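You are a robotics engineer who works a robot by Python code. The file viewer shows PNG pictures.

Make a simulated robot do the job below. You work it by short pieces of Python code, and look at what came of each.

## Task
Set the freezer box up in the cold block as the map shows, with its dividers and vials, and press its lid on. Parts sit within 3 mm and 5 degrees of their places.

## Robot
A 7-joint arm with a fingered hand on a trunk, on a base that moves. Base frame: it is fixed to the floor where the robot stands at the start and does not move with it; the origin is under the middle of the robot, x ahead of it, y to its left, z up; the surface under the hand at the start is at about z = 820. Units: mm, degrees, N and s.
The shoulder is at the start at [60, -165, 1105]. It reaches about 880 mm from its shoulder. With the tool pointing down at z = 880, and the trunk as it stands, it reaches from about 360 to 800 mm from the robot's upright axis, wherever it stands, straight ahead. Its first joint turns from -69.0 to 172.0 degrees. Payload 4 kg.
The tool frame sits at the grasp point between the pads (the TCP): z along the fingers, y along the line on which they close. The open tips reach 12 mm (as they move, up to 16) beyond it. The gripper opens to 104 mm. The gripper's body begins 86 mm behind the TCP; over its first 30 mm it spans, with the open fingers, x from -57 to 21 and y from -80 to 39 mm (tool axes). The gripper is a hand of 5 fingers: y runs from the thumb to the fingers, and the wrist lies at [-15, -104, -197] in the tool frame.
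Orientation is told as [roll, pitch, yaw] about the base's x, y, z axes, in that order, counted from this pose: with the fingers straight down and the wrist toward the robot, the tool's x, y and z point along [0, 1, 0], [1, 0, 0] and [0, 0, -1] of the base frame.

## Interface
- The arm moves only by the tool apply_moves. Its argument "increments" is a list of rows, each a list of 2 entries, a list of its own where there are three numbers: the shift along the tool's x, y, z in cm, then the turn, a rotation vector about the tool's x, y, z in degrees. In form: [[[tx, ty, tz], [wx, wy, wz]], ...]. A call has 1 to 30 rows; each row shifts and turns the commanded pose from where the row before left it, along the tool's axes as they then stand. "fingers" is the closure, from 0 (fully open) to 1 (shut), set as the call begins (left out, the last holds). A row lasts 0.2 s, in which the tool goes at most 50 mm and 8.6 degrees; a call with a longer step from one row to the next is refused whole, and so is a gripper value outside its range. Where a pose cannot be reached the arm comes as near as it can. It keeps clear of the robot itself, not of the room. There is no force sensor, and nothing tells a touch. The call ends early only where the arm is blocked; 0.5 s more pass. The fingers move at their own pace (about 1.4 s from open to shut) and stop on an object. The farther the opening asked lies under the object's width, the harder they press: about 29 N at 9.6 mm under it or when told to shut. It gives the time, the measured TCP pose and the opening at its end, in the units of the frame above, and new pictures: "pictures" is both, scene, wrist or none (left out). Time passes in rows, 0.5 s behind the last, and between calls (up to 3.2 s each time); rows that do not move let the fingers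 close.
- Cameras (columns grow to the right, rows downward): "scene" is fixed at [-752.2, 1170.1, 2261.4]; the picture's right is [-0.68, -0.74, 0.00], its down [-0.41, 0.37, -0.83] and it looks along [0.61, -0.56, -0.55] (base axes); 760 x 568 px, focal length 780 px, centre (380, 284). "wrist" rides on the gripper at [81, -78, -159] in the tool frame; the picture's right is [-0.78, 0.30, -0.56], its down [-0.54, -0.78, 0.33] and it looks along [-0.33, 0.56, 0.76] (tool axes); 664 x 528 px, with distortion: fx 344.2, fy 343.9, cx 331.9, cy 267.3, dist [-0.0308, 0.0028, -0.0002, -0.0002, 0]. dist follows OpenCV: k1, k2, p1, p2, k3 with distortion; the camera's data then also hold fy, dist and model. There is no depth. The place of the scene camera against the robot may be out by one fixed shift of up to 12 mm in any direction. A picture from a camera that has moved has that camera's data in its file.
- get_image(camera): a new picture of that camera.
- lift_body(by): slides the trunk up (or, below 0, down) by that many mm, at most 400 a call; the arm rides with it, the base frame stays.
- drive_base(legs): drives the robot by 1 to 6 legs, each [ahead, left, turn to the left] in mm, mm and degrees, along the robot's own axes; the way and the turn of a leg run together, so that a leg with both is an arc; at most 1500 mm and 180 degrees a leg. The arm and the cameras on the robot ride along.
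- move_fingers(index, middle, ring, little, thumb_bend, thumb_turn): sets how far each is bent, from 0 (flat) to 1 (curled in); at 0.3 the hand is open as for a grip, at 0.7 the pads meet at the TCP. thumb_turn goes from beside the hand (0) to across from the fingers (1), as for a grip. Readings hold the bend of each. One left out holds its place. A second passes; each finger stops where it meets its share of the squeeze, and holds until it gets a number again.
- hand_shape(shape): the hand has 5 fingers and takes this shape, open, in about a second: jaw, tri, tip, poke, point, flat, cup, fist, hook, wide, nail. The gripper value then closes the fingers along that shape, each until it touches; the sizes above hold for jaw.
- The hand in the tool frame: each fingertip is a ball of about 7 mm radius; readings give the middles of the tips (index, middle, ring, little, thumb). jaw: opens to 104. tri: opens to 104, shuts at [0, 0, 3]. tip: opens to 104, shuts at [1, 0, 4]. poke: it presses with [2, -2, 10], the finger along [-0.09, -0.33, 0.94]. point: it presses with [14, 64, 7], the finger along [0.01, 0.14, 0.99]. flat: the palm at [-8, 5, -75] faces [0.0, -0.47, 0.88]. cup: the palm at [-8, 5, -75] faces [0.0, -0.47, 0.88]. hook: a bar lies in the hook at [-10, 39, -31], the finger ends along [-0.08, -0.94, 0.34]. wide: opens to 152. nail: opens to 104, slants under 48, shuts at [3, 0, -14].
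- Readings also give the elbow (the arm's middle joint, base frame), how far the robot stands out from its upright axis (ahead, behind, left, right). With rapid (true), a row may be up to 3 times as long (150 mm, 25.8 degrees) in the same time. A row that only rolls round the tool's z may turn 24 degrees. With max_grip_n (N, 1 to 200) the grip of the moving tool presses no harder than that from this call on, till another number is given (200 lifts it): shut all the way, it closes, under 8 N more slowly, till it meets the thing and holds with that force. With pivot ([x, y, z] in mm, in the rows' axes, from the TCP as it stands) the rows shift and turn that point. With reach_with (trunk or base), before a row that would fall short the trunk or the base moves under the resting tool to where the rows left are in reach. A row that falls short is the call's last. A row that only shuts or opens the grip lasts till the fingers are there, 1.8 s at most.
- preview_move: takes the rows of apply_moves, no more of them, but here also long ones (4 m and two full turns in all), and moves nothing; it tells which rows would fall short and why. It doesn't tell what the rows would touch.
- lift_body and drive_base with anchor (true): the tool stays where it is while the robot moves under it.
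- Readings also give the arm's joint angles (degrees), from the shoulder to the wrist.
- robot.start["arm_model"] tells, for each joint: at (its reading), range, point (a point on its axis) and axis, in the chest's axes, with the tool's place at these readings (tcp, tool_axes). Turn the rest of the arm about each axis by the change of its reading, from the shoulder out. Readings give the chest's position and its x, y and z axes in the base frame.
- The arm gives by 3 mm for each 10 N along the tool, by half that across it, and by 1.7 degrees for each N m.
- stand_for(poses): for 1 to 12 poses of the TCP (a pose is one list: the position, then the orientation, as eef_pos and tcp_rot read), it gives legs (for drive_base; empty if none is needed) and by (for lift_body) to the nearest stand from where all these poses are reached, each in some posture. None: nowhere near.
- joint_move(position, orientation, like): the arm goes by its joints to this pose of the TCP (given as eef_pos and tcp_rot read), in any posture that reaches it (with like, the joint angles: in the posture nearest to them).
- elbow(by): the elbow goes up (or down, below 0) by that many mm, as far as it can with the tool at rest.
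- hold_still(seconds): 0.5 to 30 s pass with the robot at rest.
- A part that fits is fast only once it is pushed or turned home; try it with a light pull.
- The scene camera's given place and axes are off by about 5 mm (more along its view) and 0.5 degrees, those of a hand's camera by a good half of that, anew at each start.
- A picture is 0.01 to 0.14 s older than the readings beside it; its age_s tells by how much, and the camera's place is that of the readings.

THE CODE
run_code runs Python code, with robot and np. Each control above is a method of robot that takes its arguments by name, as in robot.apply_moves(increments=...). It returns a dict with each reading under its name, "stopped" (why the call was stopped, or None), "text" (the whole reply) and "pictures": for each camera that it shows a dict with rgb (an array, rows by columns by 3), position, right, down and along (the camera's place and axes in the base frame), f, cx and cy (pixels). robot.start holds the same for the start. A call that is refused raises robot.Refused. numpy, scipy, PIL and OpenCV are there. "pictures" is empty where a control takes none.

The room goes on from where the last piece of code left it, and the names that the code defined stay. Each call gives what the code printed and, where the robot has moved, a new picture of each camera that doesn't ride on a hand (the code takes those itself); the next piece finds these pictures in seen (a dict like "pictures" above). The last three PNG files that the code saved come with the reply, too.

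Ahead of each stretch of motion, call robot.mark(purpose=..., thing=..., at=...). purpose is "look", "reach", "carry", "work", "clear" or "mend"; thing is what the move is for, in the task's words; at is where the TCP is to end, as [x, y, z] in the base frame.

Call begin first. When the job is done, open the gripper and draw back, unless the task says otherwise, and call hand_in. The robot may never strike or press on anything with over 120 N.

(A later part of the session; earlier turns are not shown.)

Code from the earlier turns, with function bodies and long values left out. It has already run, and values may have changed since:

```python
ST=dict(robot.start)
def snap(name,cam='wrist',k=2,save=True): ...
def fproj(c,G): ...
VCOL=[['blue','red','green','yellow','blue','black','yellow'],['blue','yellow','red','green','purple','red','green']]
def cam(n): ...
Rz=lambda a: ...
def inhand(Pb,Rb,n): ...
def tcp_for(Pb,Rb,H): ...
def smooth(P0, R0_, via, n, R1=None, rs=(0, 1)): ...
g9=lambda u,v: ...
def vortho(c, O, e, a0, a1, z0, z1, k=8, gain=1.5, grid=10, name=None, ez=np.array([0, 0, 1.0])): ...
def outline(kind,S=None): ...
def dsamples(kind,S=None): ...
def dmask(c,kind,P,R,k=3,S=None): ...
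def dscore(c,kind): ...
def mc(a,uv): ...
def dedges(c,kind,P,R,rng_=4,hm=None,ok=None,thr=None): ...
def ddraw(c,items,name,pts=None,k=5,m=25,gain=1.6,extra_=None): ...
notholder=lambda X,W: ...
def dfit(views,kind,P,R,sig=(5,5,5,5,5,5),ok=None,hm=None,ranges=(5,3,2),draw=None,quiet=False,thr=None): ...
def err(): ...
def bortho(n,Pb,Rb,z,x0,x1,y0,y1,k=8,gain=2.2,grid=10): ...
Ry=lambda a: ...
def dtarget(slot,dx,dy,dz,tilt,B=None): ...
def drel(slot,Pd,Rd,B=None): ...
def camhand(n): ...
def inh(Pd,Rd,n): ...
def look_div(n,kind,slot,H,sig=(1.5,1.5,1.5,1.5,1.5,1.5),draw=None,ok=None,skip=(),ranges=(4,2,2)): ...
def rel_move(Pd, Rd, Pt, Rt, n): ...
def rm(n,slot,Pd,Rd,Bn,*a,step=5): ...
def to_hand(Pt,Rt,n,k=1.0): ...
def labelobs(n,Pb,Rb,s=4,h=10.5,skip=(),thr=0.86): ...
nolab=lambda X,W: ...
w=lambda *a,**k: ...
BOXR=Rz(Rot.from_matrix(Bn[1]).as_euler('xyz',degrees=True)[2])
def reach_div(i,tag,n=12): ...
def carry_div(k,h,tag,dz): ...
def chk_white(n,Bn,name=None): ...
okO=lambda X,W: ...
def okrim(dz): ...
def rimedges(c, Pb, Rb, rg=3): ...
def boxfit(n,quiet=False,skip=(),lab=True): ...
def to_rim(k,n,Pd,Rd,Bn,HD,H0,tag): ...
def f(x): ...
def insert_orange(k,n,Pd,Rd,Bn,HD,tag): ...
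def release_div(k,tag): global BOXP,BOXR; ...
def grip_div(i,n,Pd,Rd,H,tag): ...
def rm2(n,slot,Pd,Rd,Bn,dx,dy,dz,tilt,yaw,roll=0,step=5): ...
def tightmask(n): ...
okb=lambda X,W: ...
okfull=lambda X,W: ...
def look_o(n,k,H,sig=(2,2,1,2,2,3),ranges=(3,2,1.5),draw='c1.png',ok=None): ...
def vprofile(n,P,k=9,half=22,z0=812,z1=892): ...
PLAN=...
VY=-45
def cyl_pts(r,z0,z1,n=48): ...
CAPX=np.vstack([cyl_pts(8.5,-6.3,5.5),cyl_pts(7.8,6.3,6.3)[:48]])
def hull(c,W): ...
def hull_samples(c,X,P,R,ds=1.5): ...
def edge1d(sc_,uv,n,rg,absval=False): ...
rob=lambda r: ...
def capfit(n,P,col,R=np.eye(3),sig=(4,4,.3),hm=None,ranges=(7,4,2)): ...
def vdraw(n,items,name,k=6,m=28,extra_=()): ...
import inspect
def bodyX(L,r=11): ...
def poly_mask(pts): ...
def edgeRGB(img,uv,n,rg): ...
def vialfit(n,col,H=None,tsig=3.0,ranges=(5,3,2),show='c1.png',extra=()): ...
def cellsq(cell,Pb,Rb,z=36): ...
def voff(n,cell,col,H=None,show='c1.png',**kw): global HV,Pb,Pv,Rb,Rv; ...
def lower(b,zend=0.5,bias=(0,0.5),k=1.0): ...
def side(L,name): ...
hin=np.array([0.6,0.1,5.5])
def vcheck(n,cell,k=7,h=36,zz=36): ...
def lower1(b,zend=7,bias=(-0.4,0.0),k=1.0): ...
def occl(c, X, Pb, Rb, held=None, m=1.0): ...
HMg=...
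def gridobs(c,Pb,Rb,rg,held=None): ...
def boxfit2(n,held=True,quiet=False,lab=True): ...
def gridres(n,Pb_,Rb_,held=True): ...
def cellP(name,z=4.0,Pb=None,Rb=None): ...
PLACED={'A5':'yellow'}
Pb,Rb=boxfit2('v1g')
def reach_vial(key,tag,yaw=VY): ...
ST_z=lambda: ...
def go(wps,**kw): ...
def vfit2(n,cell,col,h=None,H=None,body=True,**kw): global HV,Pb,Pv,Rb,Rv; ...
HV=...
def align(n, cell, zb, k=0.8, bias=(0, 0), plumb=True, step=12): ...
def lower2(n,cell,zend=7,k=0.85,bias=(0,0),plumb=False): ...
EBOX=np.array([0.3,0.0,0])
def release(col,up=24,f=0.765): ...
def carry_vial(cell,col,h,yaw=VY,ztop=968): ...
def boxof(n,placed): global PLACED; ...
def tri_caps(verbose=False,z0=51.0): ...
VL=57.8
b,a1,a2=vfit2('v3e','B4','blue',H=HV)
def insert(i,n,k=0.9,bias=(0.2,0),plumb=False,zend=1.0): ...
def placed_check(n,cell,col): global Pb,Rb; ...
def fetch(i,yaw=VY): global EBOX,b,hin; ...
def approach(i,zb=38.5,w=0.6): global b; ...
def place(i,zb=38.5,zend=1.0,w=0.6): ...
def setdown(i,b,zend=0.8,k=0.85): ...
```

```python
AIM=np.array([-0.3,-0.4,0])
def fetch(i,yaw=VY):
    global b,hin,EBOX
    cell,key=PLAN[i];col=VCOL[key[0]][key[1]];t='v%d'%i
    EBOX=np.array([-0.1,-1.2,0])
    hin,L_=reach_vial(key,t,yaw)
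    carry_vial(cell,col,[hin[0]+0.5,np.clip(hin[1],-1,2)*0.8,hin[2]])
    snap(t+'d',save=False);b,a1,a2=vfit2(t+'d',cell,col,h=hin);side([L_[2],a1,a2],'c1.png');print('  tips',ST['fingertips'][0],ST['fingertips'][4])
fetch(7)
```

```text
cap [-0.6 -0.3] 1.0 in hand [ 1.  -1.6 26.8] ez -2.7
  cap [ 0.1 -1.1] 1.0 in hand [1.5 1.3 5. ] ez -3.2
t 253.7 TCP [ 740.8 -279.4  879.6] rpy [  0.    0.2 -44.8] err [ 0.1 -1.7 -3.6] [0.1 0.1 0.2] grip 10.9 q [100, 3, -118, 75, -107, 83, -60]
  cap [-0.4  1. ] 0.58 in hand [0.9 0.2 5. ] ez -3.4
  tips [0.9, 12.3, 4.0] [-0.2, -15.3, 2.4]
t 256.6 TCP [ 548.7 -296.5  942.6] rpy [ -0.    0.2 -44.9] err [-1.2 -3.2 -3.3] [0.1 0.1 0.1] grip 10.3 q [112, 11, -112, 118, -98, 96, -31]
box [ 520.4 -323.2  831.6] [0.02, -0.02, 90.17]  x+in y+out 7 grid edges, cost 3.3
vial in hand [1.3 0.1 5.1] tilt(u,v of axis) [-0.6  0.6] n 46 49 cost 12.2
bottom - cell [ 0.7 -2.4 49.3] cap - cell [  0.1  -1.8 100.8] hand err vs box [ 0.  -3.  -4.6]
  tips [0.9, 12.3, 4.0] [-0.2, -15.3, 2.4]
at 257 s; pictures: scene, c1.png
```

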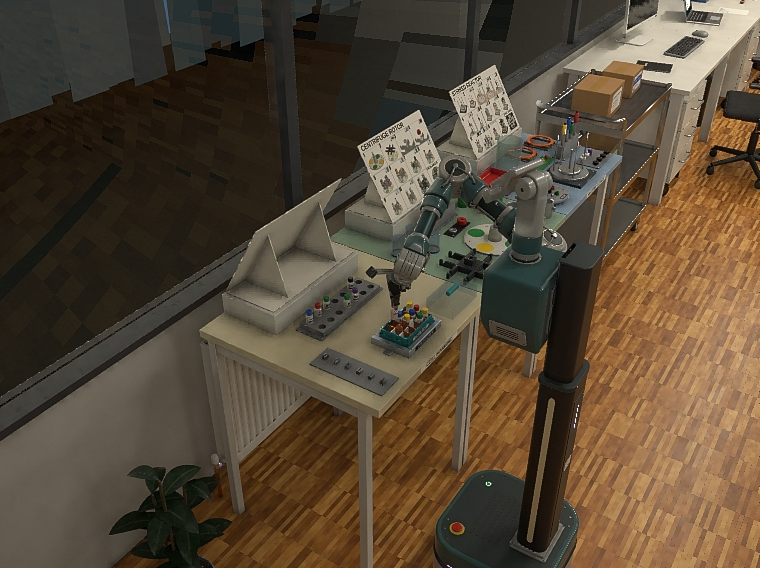

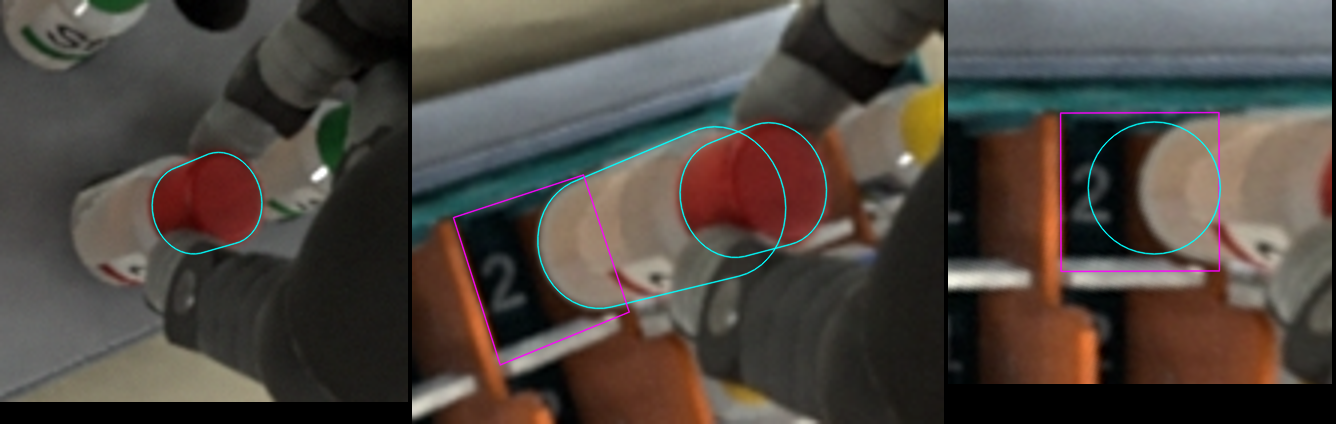

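```python
place(7,zb=38,w=0.35,zend=0.8)
```

```text
vial in hand [1.2 0.2 5.1] tilt(u,v of axis) [-0.6  0.4] n 47 49 cost 11.3
bottom - cell [-0.1  0.9 39.1] cap - cell [-0.6  1.2 90.6] hand err vs box [ 0.1 -1.4 -3.5]
t 258.5 TCP [ 549.1 -294.1  900.9] rpy [ -0.    0.2 -44.9] err [ 0.  -1.3 -1.6] [0.1 0.1 0.1] grip 10.3 q [108, 9, -116, 117, -102, 94, -28]
cap moved in hand [-0.3  0.3 -0. ] 0.58
bottom - cell [ 0.5 -1.8  7.8] cap - cell [ 0.  -1.3 59.3] hand err vs box [ 0.8 -2.4 -2.7]
cap moved in hand [ 0.  -0.2 -0. ] 0.58
bottom - cell [-0.4 -0.3  2.3] cap - cell [-0.8  0.1 53.8] hand err vs box [ 0.6 -2.3 -1.2]
t 261.3 TCP [ 548.1 -293.8  919.2] rpy [  0.    0.2 -44.8] err [-0.5 -1.8 -0.2] [0.1 0.1 0.2] grip 22.3 q [110, 10, -114, 117, -100, 95, -30]
box [ 521.6 -322.3  831.7]  A2 [-0.6  0.8]
at 261 s; pictures: scene, c2.png, c1.png
```

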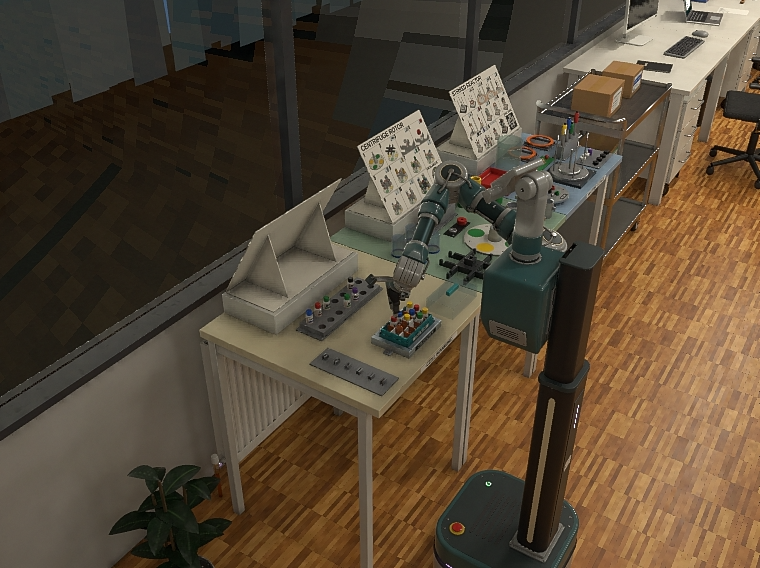

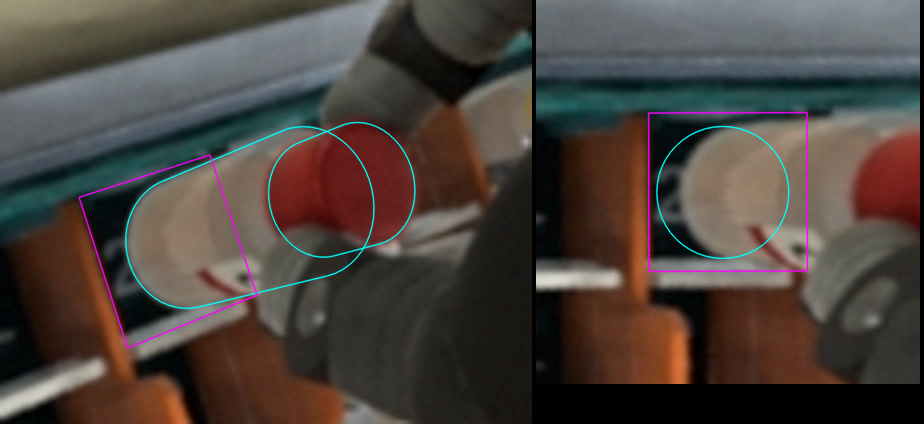

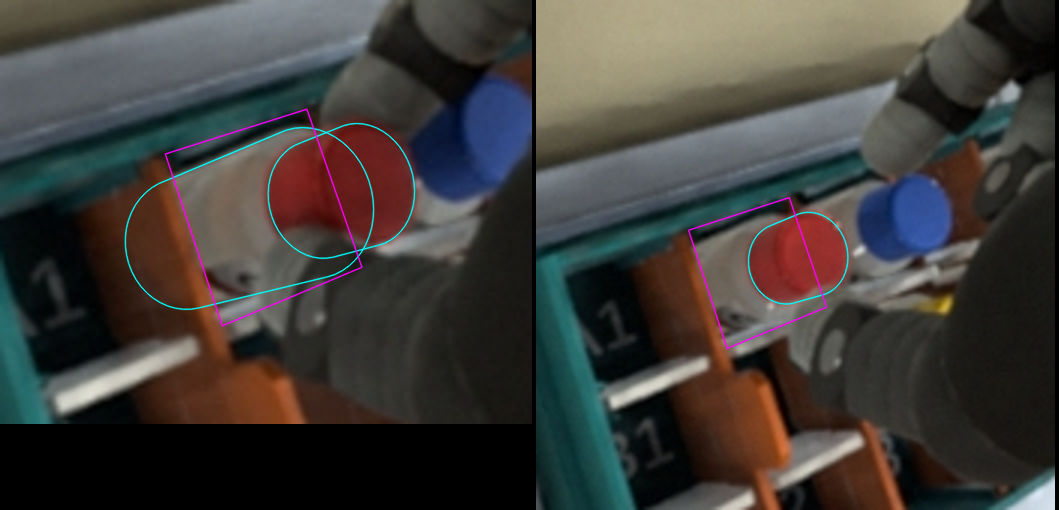

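```python
ESS=np.array([0.4,-1.3])
fetch(8)
```

```text
cap [ 0.4 -0.6] 1.0 in hand [-1.9  2.7 26.7] ez -2.7
  cap [-0.3 -0.8] 1.0 in hand [1.7 1.3 5.6] ez -2.7
t 265.6 TCP [ 740.2 -324.2  880.5] rpy [  0.    0.2 -44.8] err [-1.1  0.4 -2.4] [0.1 0.1 0.2] grip 10.2 q [100, 10, -119, 81, -109, 82, -60]
  cap [-1.4 -0.5] 0.61 in hand [ 1.1 -0.2  5.4] ez -2.7
  tips [0.5, 11.3, 3.6] [-0.6, -15.9, 2.9]
t 268.9 TCP [ 493.6 -294.7  946.7] rpy [ -0.    0.2 -44.9] err [ 1.2 -1.1  0.4] [0.1 0.1 0.1] grip 10.2 q [113, 9, -109, 126, -94, 99, -22]
box [ 522.  -320.8  831.4] [0.01, 0.01, 90.18]  x+in y-out 8 grid edges, cost 2.9
vial in hand [ 1.5 -0.3  5.2] tilt(u,v of axis) [-0.1  0.2] n 37 49 cost 12.4
bottom - cell [ 2.4  0.9 53.1] cap - cell [  2.3   1.1 104.6] hand err vs box [ 2.3 -0.3 -1.2]
  tips [0.5, 11.3, 3.6] [-0.6, -15.9, 2.9]
at 269 s; pictures: scene, c1.png
```

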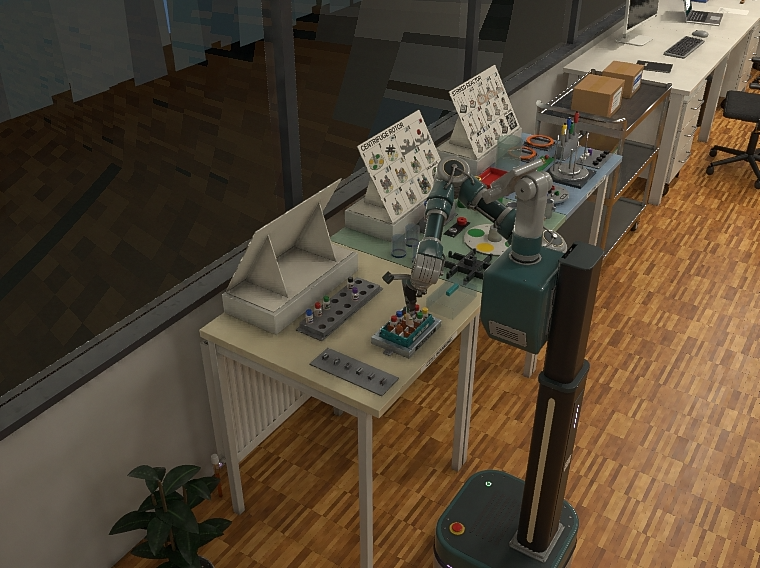

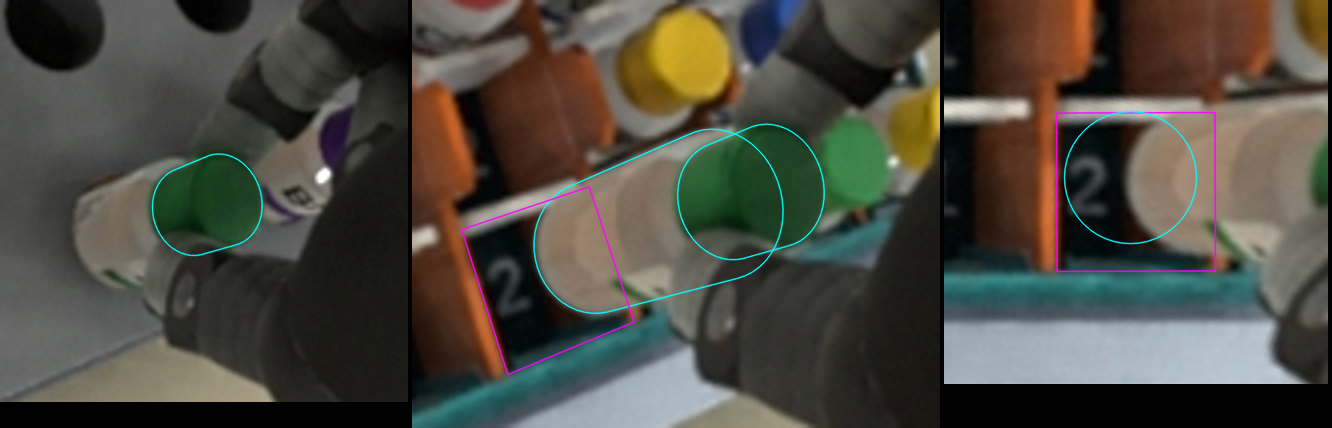

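```python
place(8,zb=38.5,w=0.4,zend=0.6)
```

```text
vial in hand [ 1.5 -0.4  5.1] tilt(u,v of axis) [-0.1  0.3] n 43 49 cost 15.2
bottom - cell [-0.9 -0.4 38.4] cap - cell [-0.9 -0.1 89.9] hand err vs box [ 0.7 -1.  -1.4]
t 270.8 TCP [ 492.1 -296.1  897.4] rpy [ -0.    0.2 -44.9] err [ 0.4 -2.4 -3. ] [0.1 0.1 0.1] grip 10.2 q [108, 6, -115, 125, -100, 96, -18]
cap moved in hand [-0.4  0.1 -0. ] 0.61
bottom - cell [ 0.1 -1.5  5.9] cap - cell [ 0.1 -1.2 57.4] hand err vs box [ 0.9 -2.2 -2.5]
cap moved in hand [-0.3  0.4 -0. ] 0.61
bottom - cell [ 1.  -1.6  0.3] cap - cell [ 1.  -1.4 51.8] hand err vs box [ 1.8 -3.  -2.9]
Traceback (most recent call last):
  File "code136", line 1, in <module>
    place(8,zb=38.5,w=0.4,zend=0.6)
    ~~~~~^^^^^^^^^^^^^^^^^^^^^^^^^^
  File "code128", line 11, in place
    insert(i,'v%de'%i,k=0.9,bias=-(ESS-e)*0.5,zend=zend)
    ~~~~~~^^^^^^^^^^^^^^^^^^^^^^^^^^^^^^^^^^^^^^^^^^^^^^
  File "code126", line 7, in insert
    setdown(i,b,zend,k=0.6)
    ~~~~~~~^^^^^^^^^^^^^^^^
  File "code129", line 6, in setdown
    if np.linalg.norm((b-AIM)[:2])>1.7 or b[2]>3: side([a1,a2],'c1.png');raise RuntimeError('off')
                                                                         ^^^^^^^^^^^^^^^^^^^^^^^^^
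RuntimeError: off
at 271 s; pictures: scene, c2.png, c1.png
```

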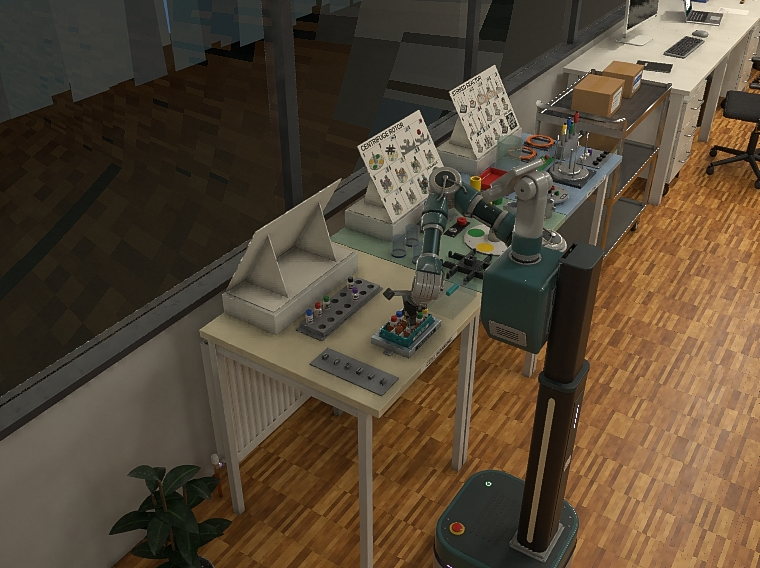

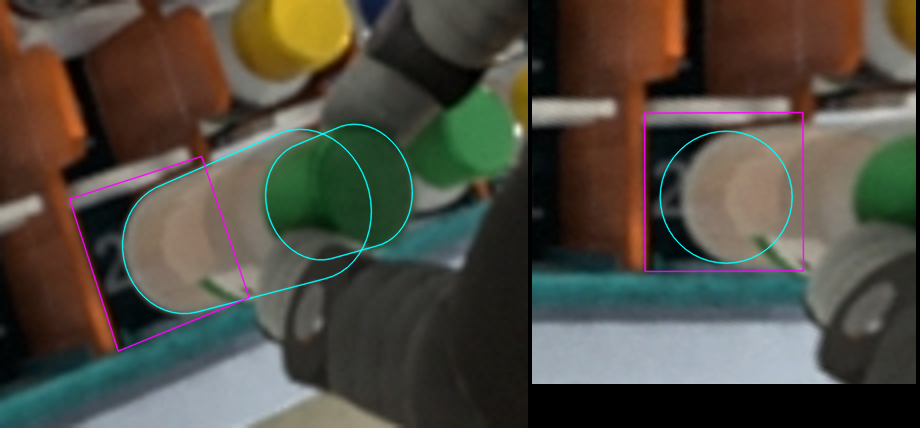

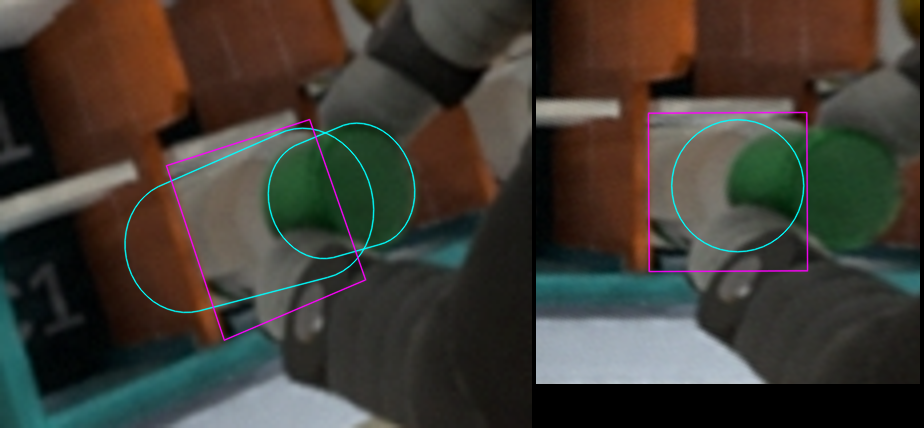

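```python
release('green');PLACED['C2']='green'
snap('v8h',save=False);side([placed_check('v8h','C2','green')],'c2.png')
ESS=np.array([0.6,-1.8])
fetch(9)
```

```text
t 273.5 TCP [ 490.9 -296.2  916.3] rpy [ -0.    0.2 -44.9] err [-0.5 -3.2 -2.8] [0.1 0.1 0.1] grip 24.7 q [110, 7, -113, 126, -98, 97, -19]
box [ 521.6 -321.2  830.8]  A3 [-0.9 -0.7] A2 [-0.8  0.6] C2 [ 0.9 -1. ]
  cap [-1.   0.4] 1.0 in hand [ 5.6  0.3 28. ] ez -1.5
  cap [-2.3 -1.7] 1.0 in hand [-1.1  1.   5. ] ez -1.9
t 278.2 TCP [ 789.9 -236.   880.2] rpy [  0.    0.1 -45.1] err [ 0.3 -2.  -1.8] [ 0.1  0.1 -0.1] grip 14.1 q [88, -5, -102, 53, -120, 89, -74]
  cap [-0.  -2.4] 0.52 in hand [0.7 2.  5.2] ez -2.1
  tips [-0.8, 15.1, 3.9] [0.0, -14.3, 2.5]
t 281.5 TCP [ 550.9 -264.1  946.3] rpy [  0.    0.1 -45.1] err [ 1.9 -0.7  0.2] [ 0.1  0.1 -0.1] grip 13.4 q [107, 7, -107, 113, -99, 102, -32]
box [ 521.6 -323.1  832. ] [0.02, -0.02, 90.06]  x+in y+out 3 grid edges, cost 3.5
vial in hand [1.5 2.7 4.9] tilt(u,v of axis) [ 2.1 -2. ] n 39 50 cost 10.8
bottom - cell [ 1.7  3.1 53.6] cap - cell [  3.6   1.2 105.1] hand err vs box [ 2.4  0.7 -0.7]
  tips [-0.8, 15.1, 3.9] [0.0, -14.3, 2.5]
at 281 s; pictures: scene, c2.png, c1.png
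```

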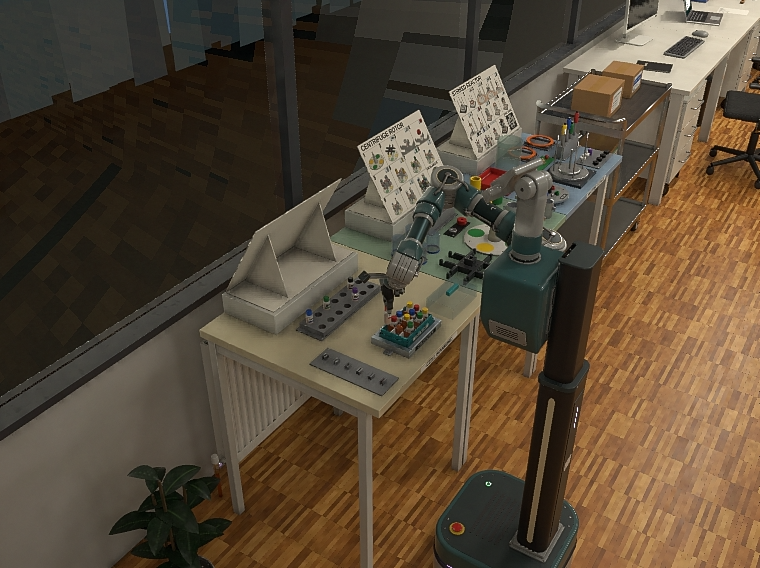

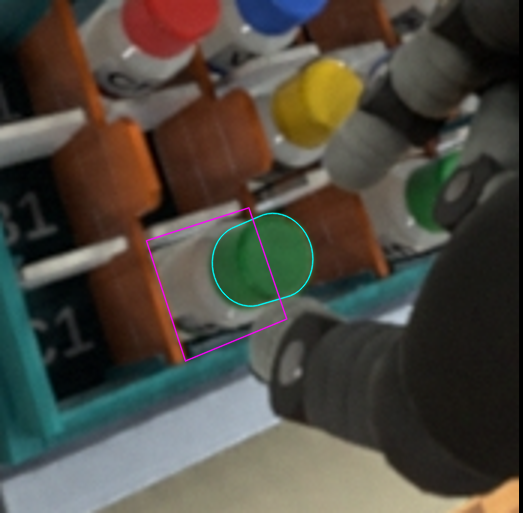

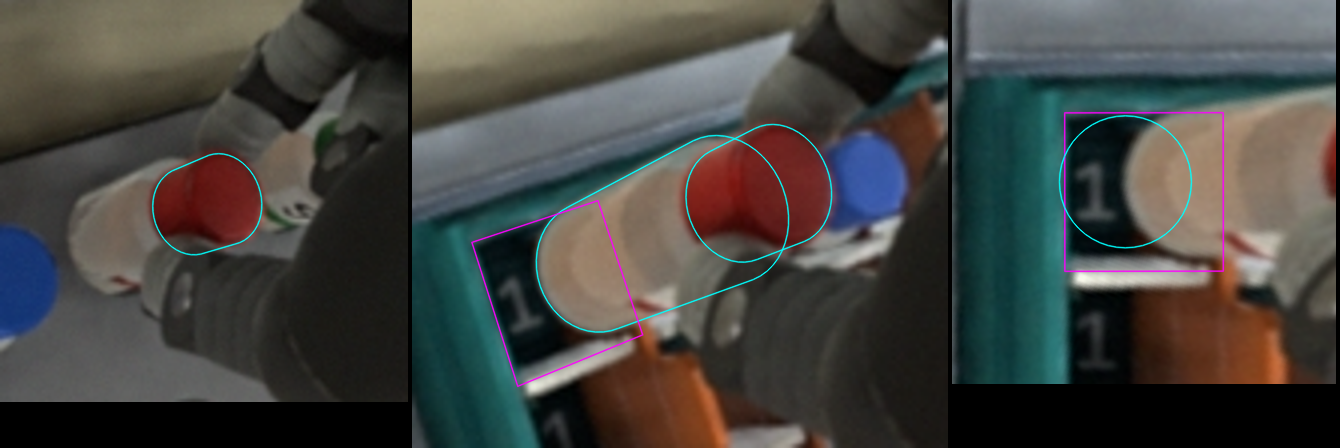

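```python
Pv,Rv,HV=vialfit('v9d','red',HV,show=None)
b=approach(9,39.5,0.25)
```

```text
vial in hand [1.6 2.7 4.6] tilt(u,v of axis) [ 2.2 -2.1] n 39 50 cost 9.4
vial in hand [1.7 2.3 4.6] tilt(u,v of axis) [-0.1  0.2] n 39 50 cost 8.6
bottom - cell [ 0.1 -2.  39.3] cap - cell [ 0.  -1.8 90.8] hand err vs box [ 2.1 -2.  -0.9]
at 282 s; pictures: scene, c2.png
```

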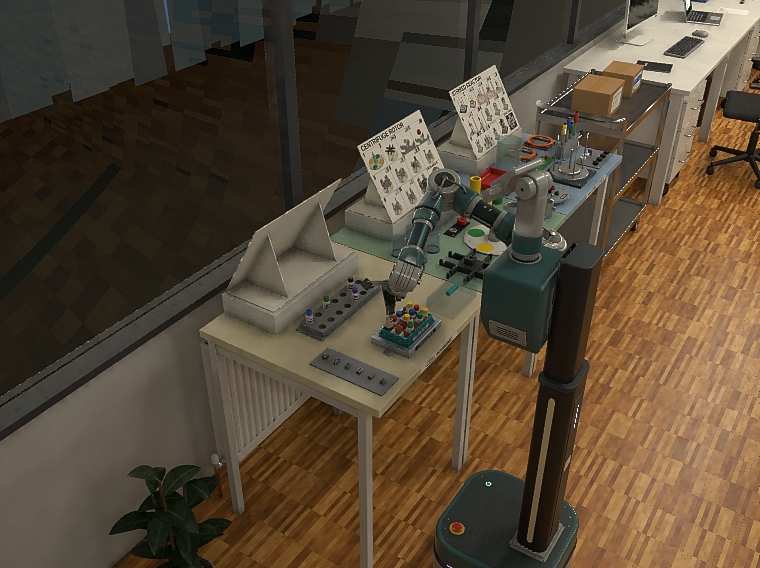

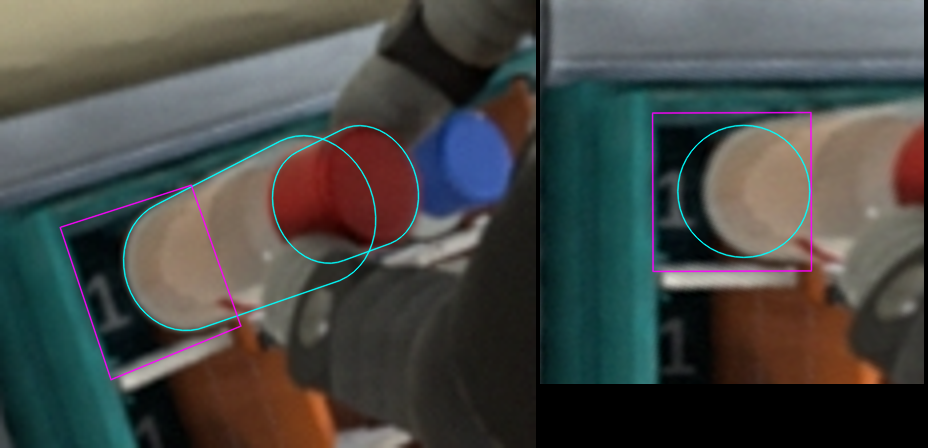

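```python
exec(inspect.getsource(setdown).replace('>1.7 or','>2.0 or'))
insert(9,'v9e',k=0.75,bias=(0.5,0),zend=0.6)
```

```text
t 283.5 TCP [ 548.3 -263.3  897.8] rpy [ -0.1  -2.7 -44.9] err [ 2.2 -0.9 -1.5] [0.1 0.3 0.1] grip 13.2 q [103, 4, -112, 112, -104, 101, -28]
cap moved in hand [ 0.1 -0.3 -0. ] 0.42
bottom - cell [1.6 1.1 7.3] cap - cell [ 1.4  1.3 58.8] hand err vs box [ 2.9 -0.6 -0.6]
cap moved in hand [ 0.1 -0.4 -0. ] 0.55
bottom - cell [-0.9  0.1  0. ] cap - cell [-0.9  0.3 51.5] hand err vs box [ 1.8 -0.7 -1.2]
t 286.2 TCP [ 545.8 -264.8  914.7] rpy [  0.   -2.7 -44.9] err [ 0.9 -1.4 -1.9] [0.2 0.3 0.1] grip 23.4 q [105, 4, -111, 113, -103, 102, -28]
box [ 521.6 -322.8  832.1]  A1 [-1.4  0.5]
at 286 s; pictures: scene, c1.png
```

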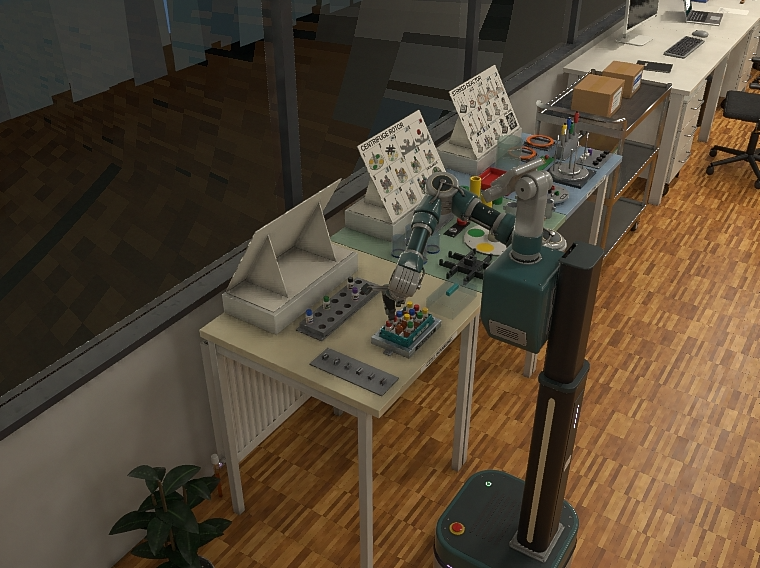

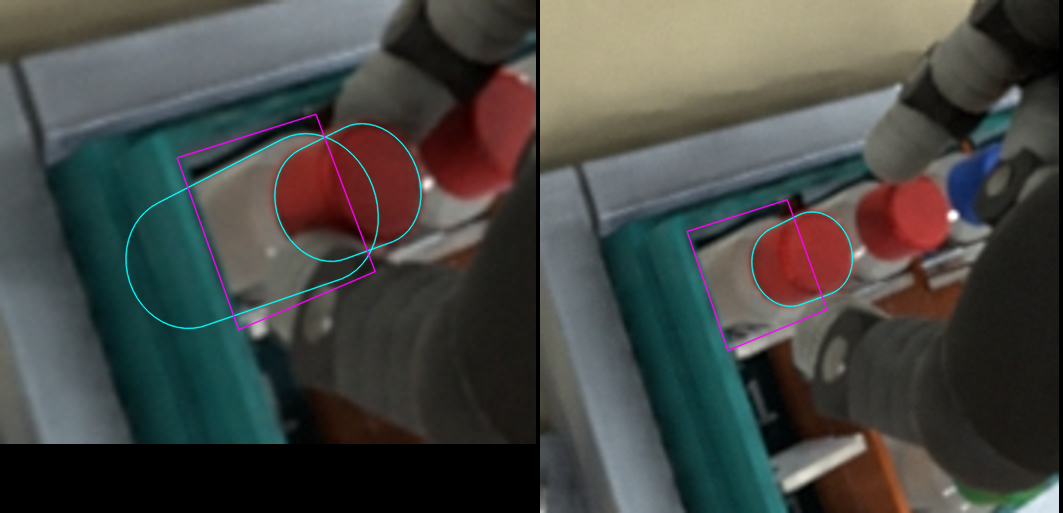

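```python
exec(inspect.getsource(fetch).replace('[-0.1,-1.2,0]','[1.7,-0.6,0]'));ESS=np.array([1.8,-1.2])
fetch(10)
```

```text
cap [-0.6 -0.1] 0.85 in hand [-2.4  0.5 25.9] ez -3.6
  cap [ 0.5 -0.2] 0.91 in hand [ 2.1 -0.8  6.1] ez -3.1
t 290.1 TCP [ 789.1 -279.4  881.8] rpy [  0.2   0.4 -45.1] err [ 1.4 -0.5 -1.6] [ 0.4  0.1 -0.1] grip 11.2 q [95, 1, -114, 61, -109, 82, -70]
  cap [-0.4 -0.9] 0.53 in hand [ 1.2 -0.2  5.8] ez -2.9
  tips [0.5, 12.6, 4.9] [0.3, -14.9, 2.7]
t 293.5 TCP [ 519.6 -265.7  945.2] rpy [ -0.2   0.4 -45.1] err [ 0.3 -0.2 -1.5] [ 0.1  0.4 -0.1] grip 11.2 q [109, 6, -107, 118, -96, 102, -27]
box [ 521.6 -322.2  831.3] [0.02, 0.0, 90.45]  x+in 3 grid edges, cost 2.3
vial in hand [1.6 0.3 6. ] tilt(u,v of axis) [ 1.1 -0.9] n 46 50 cost 10.7
bottom - cell [-1.5  0.6 52.3] cap - cell [ -0.6  -0.2 103.8] hand err vs box [ 0.5 -0.4 -1.5]
  tips [0.6, 12.2, 4.2] [1.5, -15.0, 3.1]
at 294 s; pictures: scene, c1.png
```

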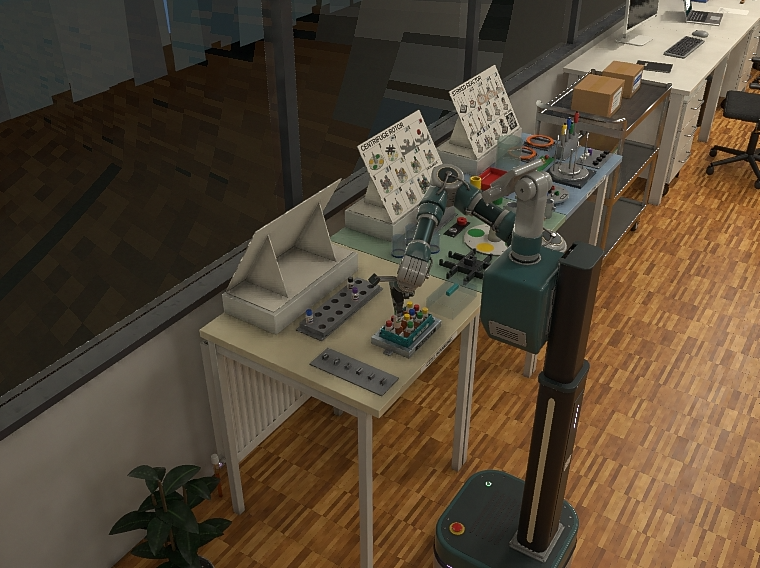

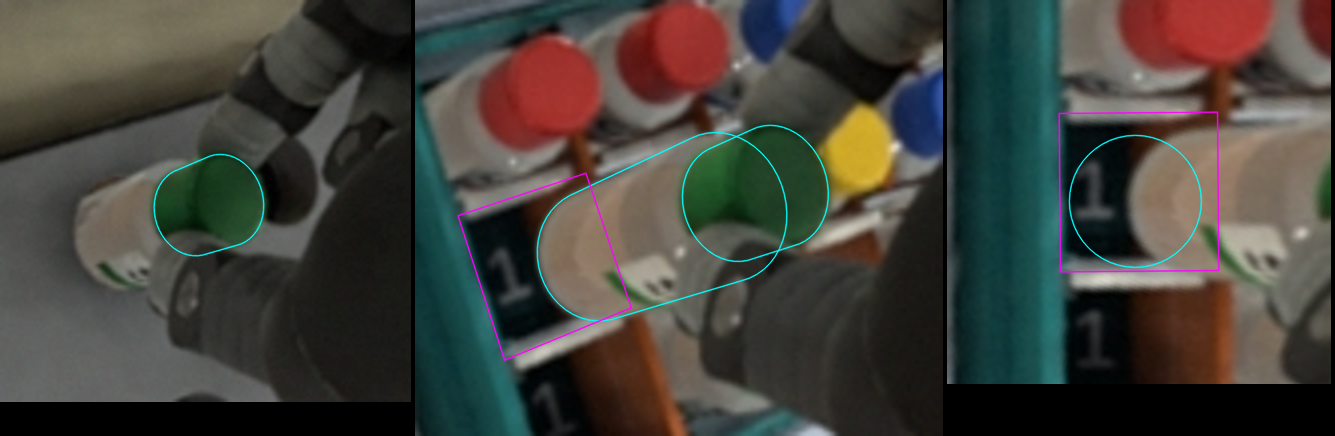

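```python
place(10,zb=47,w=0.45,zend=0.8)
```

```text
vial in hand [1.5 0.5 6.3] tilt(u,v of axis) [ 0.2 -0. ] n 47 50 cost 15.6
bottom - cell [-2.5 -0.3 46.9] cap - cell [-2.3 -0.3 98.4] hand err vs box [-1.5 -0.9 -1.4]
Traceback (most recent call last):
  File "code141", line 1, in <module>
    place(10,zb=47,w=0.45,zend=0.8)
    ~~~~~^^^^^^^^^^^^^^^^^^^^^^^^^^
  File "code128", line 10, in place
    assert np.abs(b[:2]).max()<2.0 and np.degrees(np.linalg.norm(Rv[:2,2]))<2,b
           ^^^^^^^^^^^^^^^^^^^^^^^^^^^^^^^^^^^^^^^^^^^^^^^^^^^^^^^^^^^^^^^^^^
AssertionError: [-2.5 -0.3 46.9]
at 294 s; pictures: scene, c2.png
```

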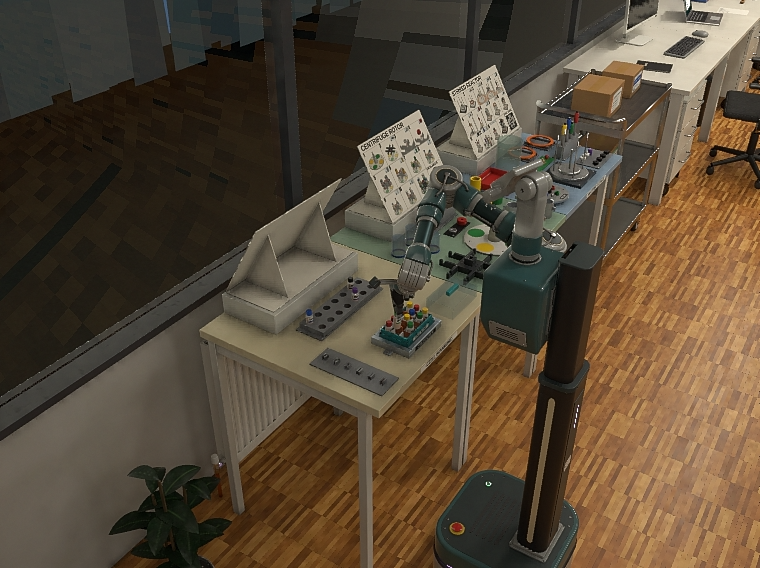

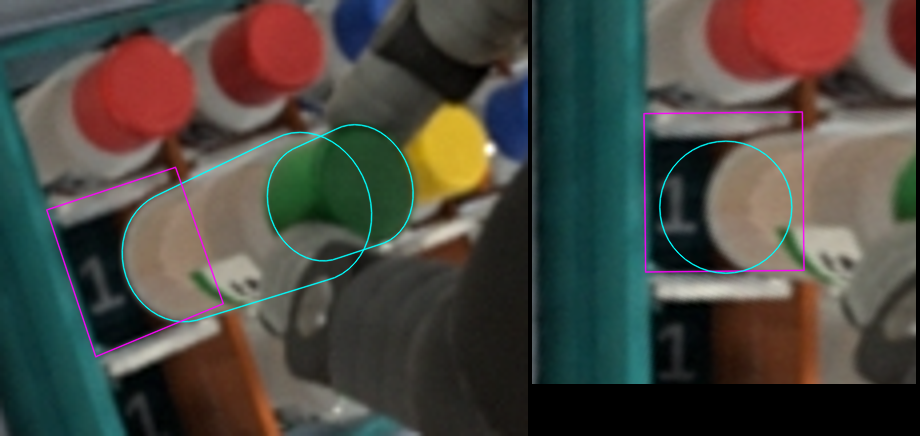

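```python
CAPOFF={'A5':(-1.9,-1.2),'B5':(1.1,1.0),'C5':(0.8,1.4),'B4':(0.6,0.25),'C4':(0.7,1.9),'A3':(-0.9,-0.2),'B3':(0.4,0.8),'A2':(-0.7,0.7),'C2':(0.9,-1.0),'A1':(-1.4,0.5)}
BOXR=Rz(90.15) if np.allclose(Rz(90)@[1,0,0],[0,1,0],atol=1e-6) else BOXR
def capobs(n,Pb,Rb,hb):
    c=cam(n);out=[]
    for k_,col in PLACED.items():
        if k_ not in CAPOFF: continue
        C=cellP(k_,4+VL-6.3,Pb,Rb)+np.r_[CAPOFF[k_],0];uv=fproj(c,C[None])
        if uv.min()<25 or uv[0,0]>640 or uv[0,1]>505 or mc(HMg,uv)[0]<14: continue
        if hb is not None and np.linalg.norm(uv-fproj(c,hb[None]+np.array([[0,0,z] for z in(0,15,30,45)])),axis=1).min()<32: continue
        Pq,fr=capfit(n,C,col,hm=HMg,sig=(3,3,.02),ranges=(5,3,2))
        if Pq is not None and fr>0.85: out.append((k_,Rb.T@(C-Pb),fproj(c,Pq[None])[0]))
    return out
src=inspect.getsource(boxfit2)
src=src.replace("G=gridobs(c,Pb,Rb,rg,hb)","K=capobs(n,Pb,Rb,hb);G=gridobs(c,Pb,Rb,rg,hb) if it or not K else []").replace("r=[x/[2,2,1.0,.15,.15,.5]]","r=[x/[2,2,1.0,.15,.15,.2]]+[rob((fproj(c,(R@k_[1]+P)[None])[0]-k_[2])/0.5) for k_ in K]").replace("len(G),'grid edges","len(G),[k_[0] for k_ in K],'grid edges")
exec(src)
for n in ['v10d','v10e']:
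    b,a1,a2=vfit2(n,'B1','green',H=HV)
side([a1,a2],'c2.png')
```

```text
box [ 521.4 -322.2  831.4] [0.02, -0.0, 90.24]  x+in 3 ['A1'] grid edges, cost 2.2
vial in hand [1.4 0.5 6.5] tilt(u,v of axis) [ 1.1 -1. ] n 46 50 cost 10.0
bottom - cell [-1.6  0.5 51.8] cap - cell [ -0.6  -0.4 103.3] hand err vs box [ 0.8 -1.   3.7]
box [ 522.  -321.4  831.8] [-0.0, -0.01, 90.28]  x+in y+out y-out 1 ['A1'] grid edges, cost 9.4
vial in hand [1.4 0.6 6.7] tilt(u,v of axis) [ 0.2 -0.1] n 47 51 cost 15.6
bottom - cell [-2.5 -0.4 46.4] cap - cell [-2.3 -0.5 97.9] hand err vs box [-1.2 -0.8 -1.5]
at 294 s; pictures: c2.png
```

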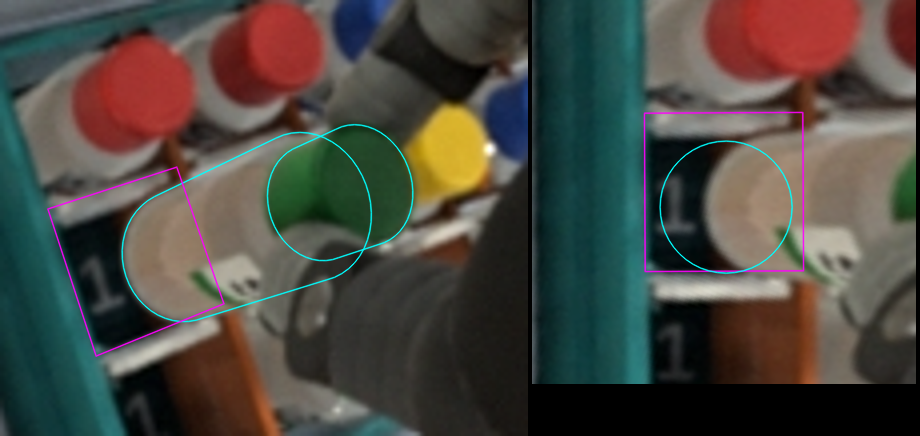

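```python
exec(src.replace("if len(e[1])>4:","if len(e[1])>4 and e[0][0]=='x':").replace("if it or not K else []","if it or not K else []"))
for n in ['v10d','v10e']:
    b,a1,a2=vfit2(n,'B1','green',H=HV);print(gridres(n,Pb,Rb))
side([a1,a2],'c2.png')
```

```text
box [ 521.4 -322.2  831.4] [0.02, -0.0, 90.24]  x+in 3 ['A1'] grid edges, cost 2.2
vial in hand [1.2 0.7 6.8] tilt(u,v of axis) [ 1.1 -1.1] n 46 50 cost 9.6
bottom - cell [-1.6  0.3 51.5] cap - cell [ -0.6  -0.7 102.9] hand err vs box [ 0.8 -1.   3.7]
{'w01': np.float64(0.041432109026890755), 'w02': np.float64(0.09100293977130879), 'w11': np.float64(-0.03168228570813316)}
box [ 520.1 -321.5  831.3] [0.02, 0.0, 90.26]  x+in 2 ['A1'] grid edges, cost 2.5
vial in hand [1.2 0.8 7. ] tilt(u,v of axis) [ 0.2 -0.2] n 47 51 cost 15.3
bottom - cell [-0.6 -0.3 46.6] cap - cell [-0.4 -0.5 98.1] hand err vs box [ 0.7 -0.6 -1. ]
{'w01': np.float64(0.09866228145242441), 'w11': np.float64(-0.022131821460994655)}
at 294 s; pictures: c2.png
```

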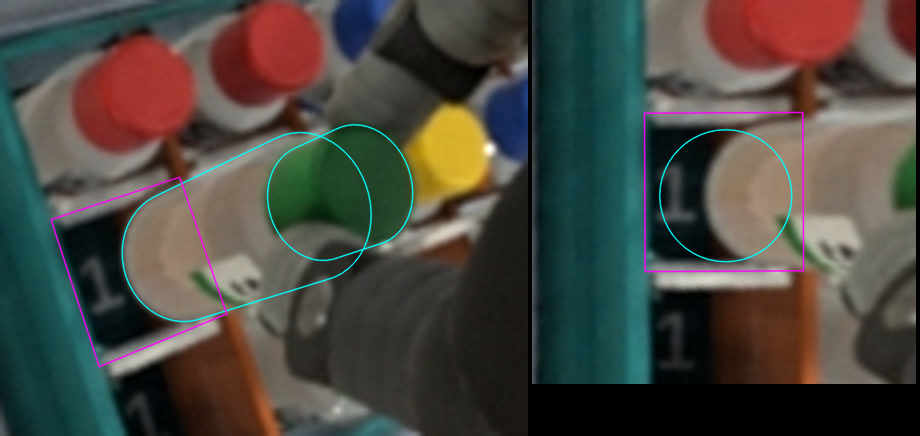

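```python
b,a1,a2=vfit2('v10e','B1','green',H=(np.array([1.6,0.3,5.8]),HV[1]))
insert(10,'v10e',k=0.7,bias=(-0.2,0),zend=0.8)
```

```text
box [ 520.1 -321.5  831.3] [0.02, 0.0, 90.26]  x+in 2 ['A1'] grid edges, cost 2.5
vial in hand [1.6 0.3 6.1] tilt(u,v of axis) [0.2 0. ] n 47 50 cost 15.9
bottom - cell [-0.6  0.1 47.5] cap - cell [-0.5  0.1 99. ] hand err vs box [ 0.7 -0.6 -1. ]
t 295.4 TCP [ 519.7 -264.7  901.1] rpy [ -0.   -1.  -45.1] err [0.2 0.3 0.2] [ 0.2  0.4 -0.1] grip 11.2 q [105, 4, -112, 117, -101, 100, -23]
cap moved in hand [-0.4  0.1 -0. ] 0.59
bottom - cell [0.4 0.2 7. ] cap - cell [ 0.5  0.1 58.5] hand err vs box [ 1.7 -0.3 -1. ]
cap moved in hand [-0.1  0.1 -0. ] 0.58
bottom - cell [ 0.2 -0.7 -0.4] cap - cell [ 0.3 -0.7 51.1] hand err vs box [ 1.7 -0.8 -2.2]
t 298.2 TCP [ 518.8 -266.3  918.4] rpy [  0.   -1.1 -45.1] err [-0.3 -1.  -0.3] [ 0.1  0.3 -0.1] grip 25.7 q [106, 4, -110, 118, -99, 101, -24]
box [ 520.4 -321.9  831.2]  A1 [-1.5  0.3] B1 [0.9 0.6]
at 298 s; pictures: scene, c1.png
```

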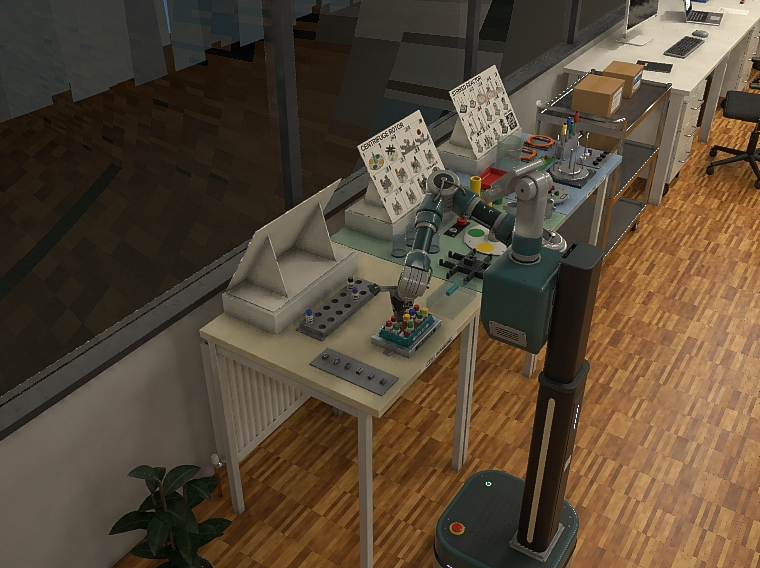

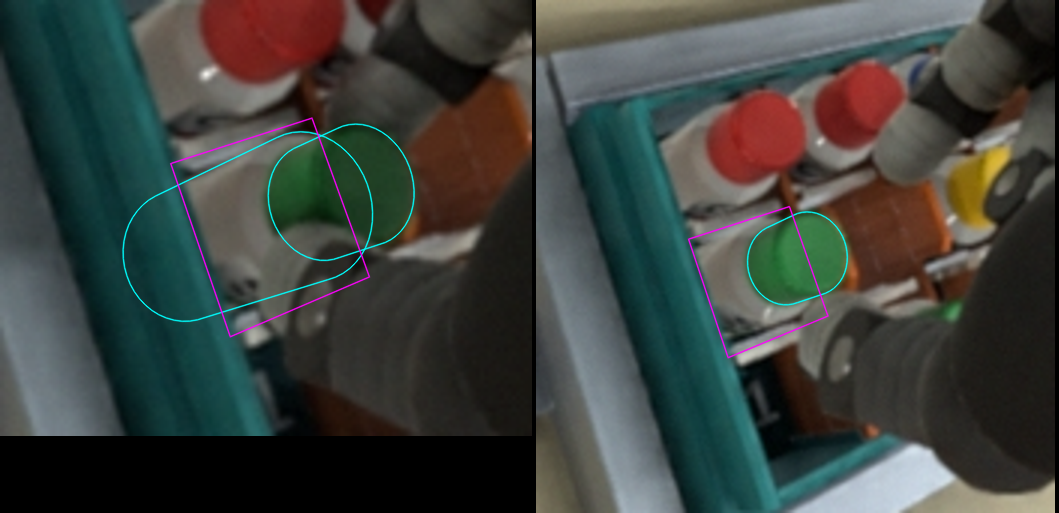

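```python
CAPOFF['B1']=(0.9,0.6)
exec(inspect.getsource(fetch).replace('[1.7,-0.6,0]','[1.3,-0.6,0]')) if False else None
fetch(11)
```

```text
cap [-1.8 -1.3] 0.9 in hand [ 0.1 -0.8 27.4] ez -2.1
  cap [-1.6 -0.8] 0.91 in hand [2.1 1.9 5.5] ez -2.1
t 303.9 TCP [ 788.7 -191.1  881.9] rpy [ -0.1   0.2 -45.2] err [-0.4 -1.  -0.4] [ 0.1  0.2 -0.2] grip 14.7 q [84, -14, -95, 40, -127, 91, -78]
  cap [-0.1 -1. ] 0.38 in hand [0.6 2.1 5.5] ez -2.0
  tips [-0.1, 13.4, 2.9] [-0.2, -13.6, 3.4]
Traceback (most recent call last):
  File "code145", line 3, in <module>
    fetch(11)
    ~~~~~^^^^
  File "code119", line 19, in reach_vial
    assert fr>0.4 and 9<ST['grip_width']<17 and abs(h[0]-PIN[0])<3
           ^^^^^^^^^^^^^^^^^^^^^^^^^^^^^^^^^^^^^^^^^^^^^^^^^^^^^^^
AssertionError
at 304 s; pictures: scene
```

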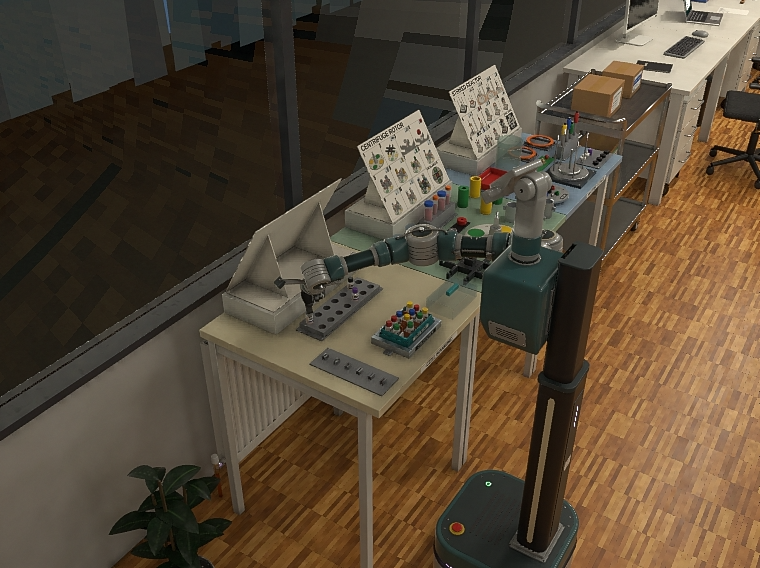

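```python
Ph,Rh=camhand('v11c');hin=np.array([0.6,2.1,5.5]);vdraw('v11c',[(CAPX,Ph+Rh@hin,np.eye(3))],'c1.png',k=4,m=70)
```

```text
at 304 s; pictures: c1.png
```

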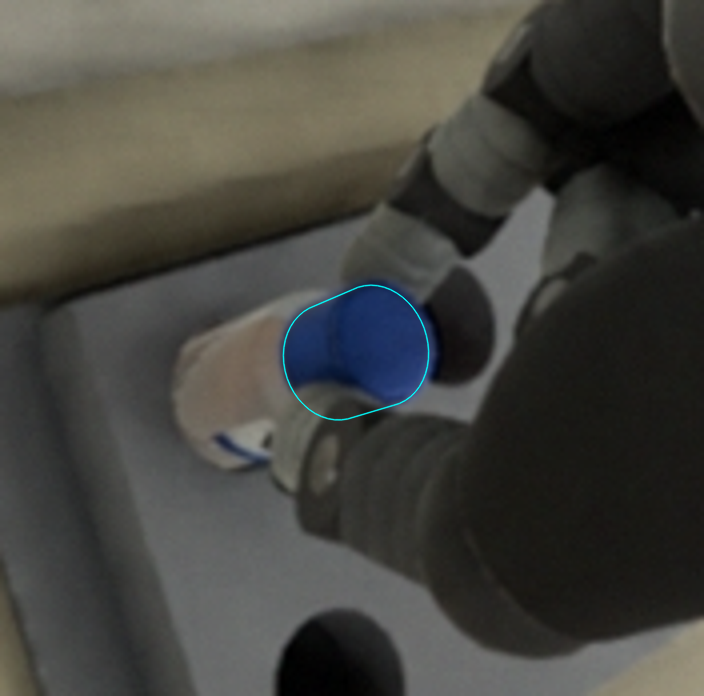

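```python
EBOX=np.array([1.0,-0.8,0])
carry_vial('C1','blue',[1.0,2.0,5.5])
snap('v11d',save=False);b,a1,a2=vfit2('v11d','C1','blue',h=hin);side([a1,a2],'c1.png');print(ST['fingertips'][0],ST['fingertips'][4])
```

```text
t 308.1 TCP [ 493.3 -263.4  945.7] rpy [ -0.1   0.5 -45.1] err [ 3.3 -0.  -0.7] [ 0.3  0.4 -0.1] grip 14.6 q [111, 4, -107, 121, -93, 101, -21]
box [ 521.1 -322.8  832.4] [-0.02, 0.02, 90.19]  x+in 5 ['A3', 'A2', 'A1', 'B1'] grid edges, cost 4.5
vial in hand [0.7 2.6 4.9] tilt(u,v of axis) [ 0.  -1.4] n 37 49 cost 15.3
bottom - cell [ 1.9  1.  53.4] cap - cell [  1.9  -0.2 104.8] hand err vs box [ 2.7 -0.4 -1.3]
[1.3, 13.9, 2.9] [-0.2, -13.6, 3.4]
at 308 s; pictures: scene, c1.png
```

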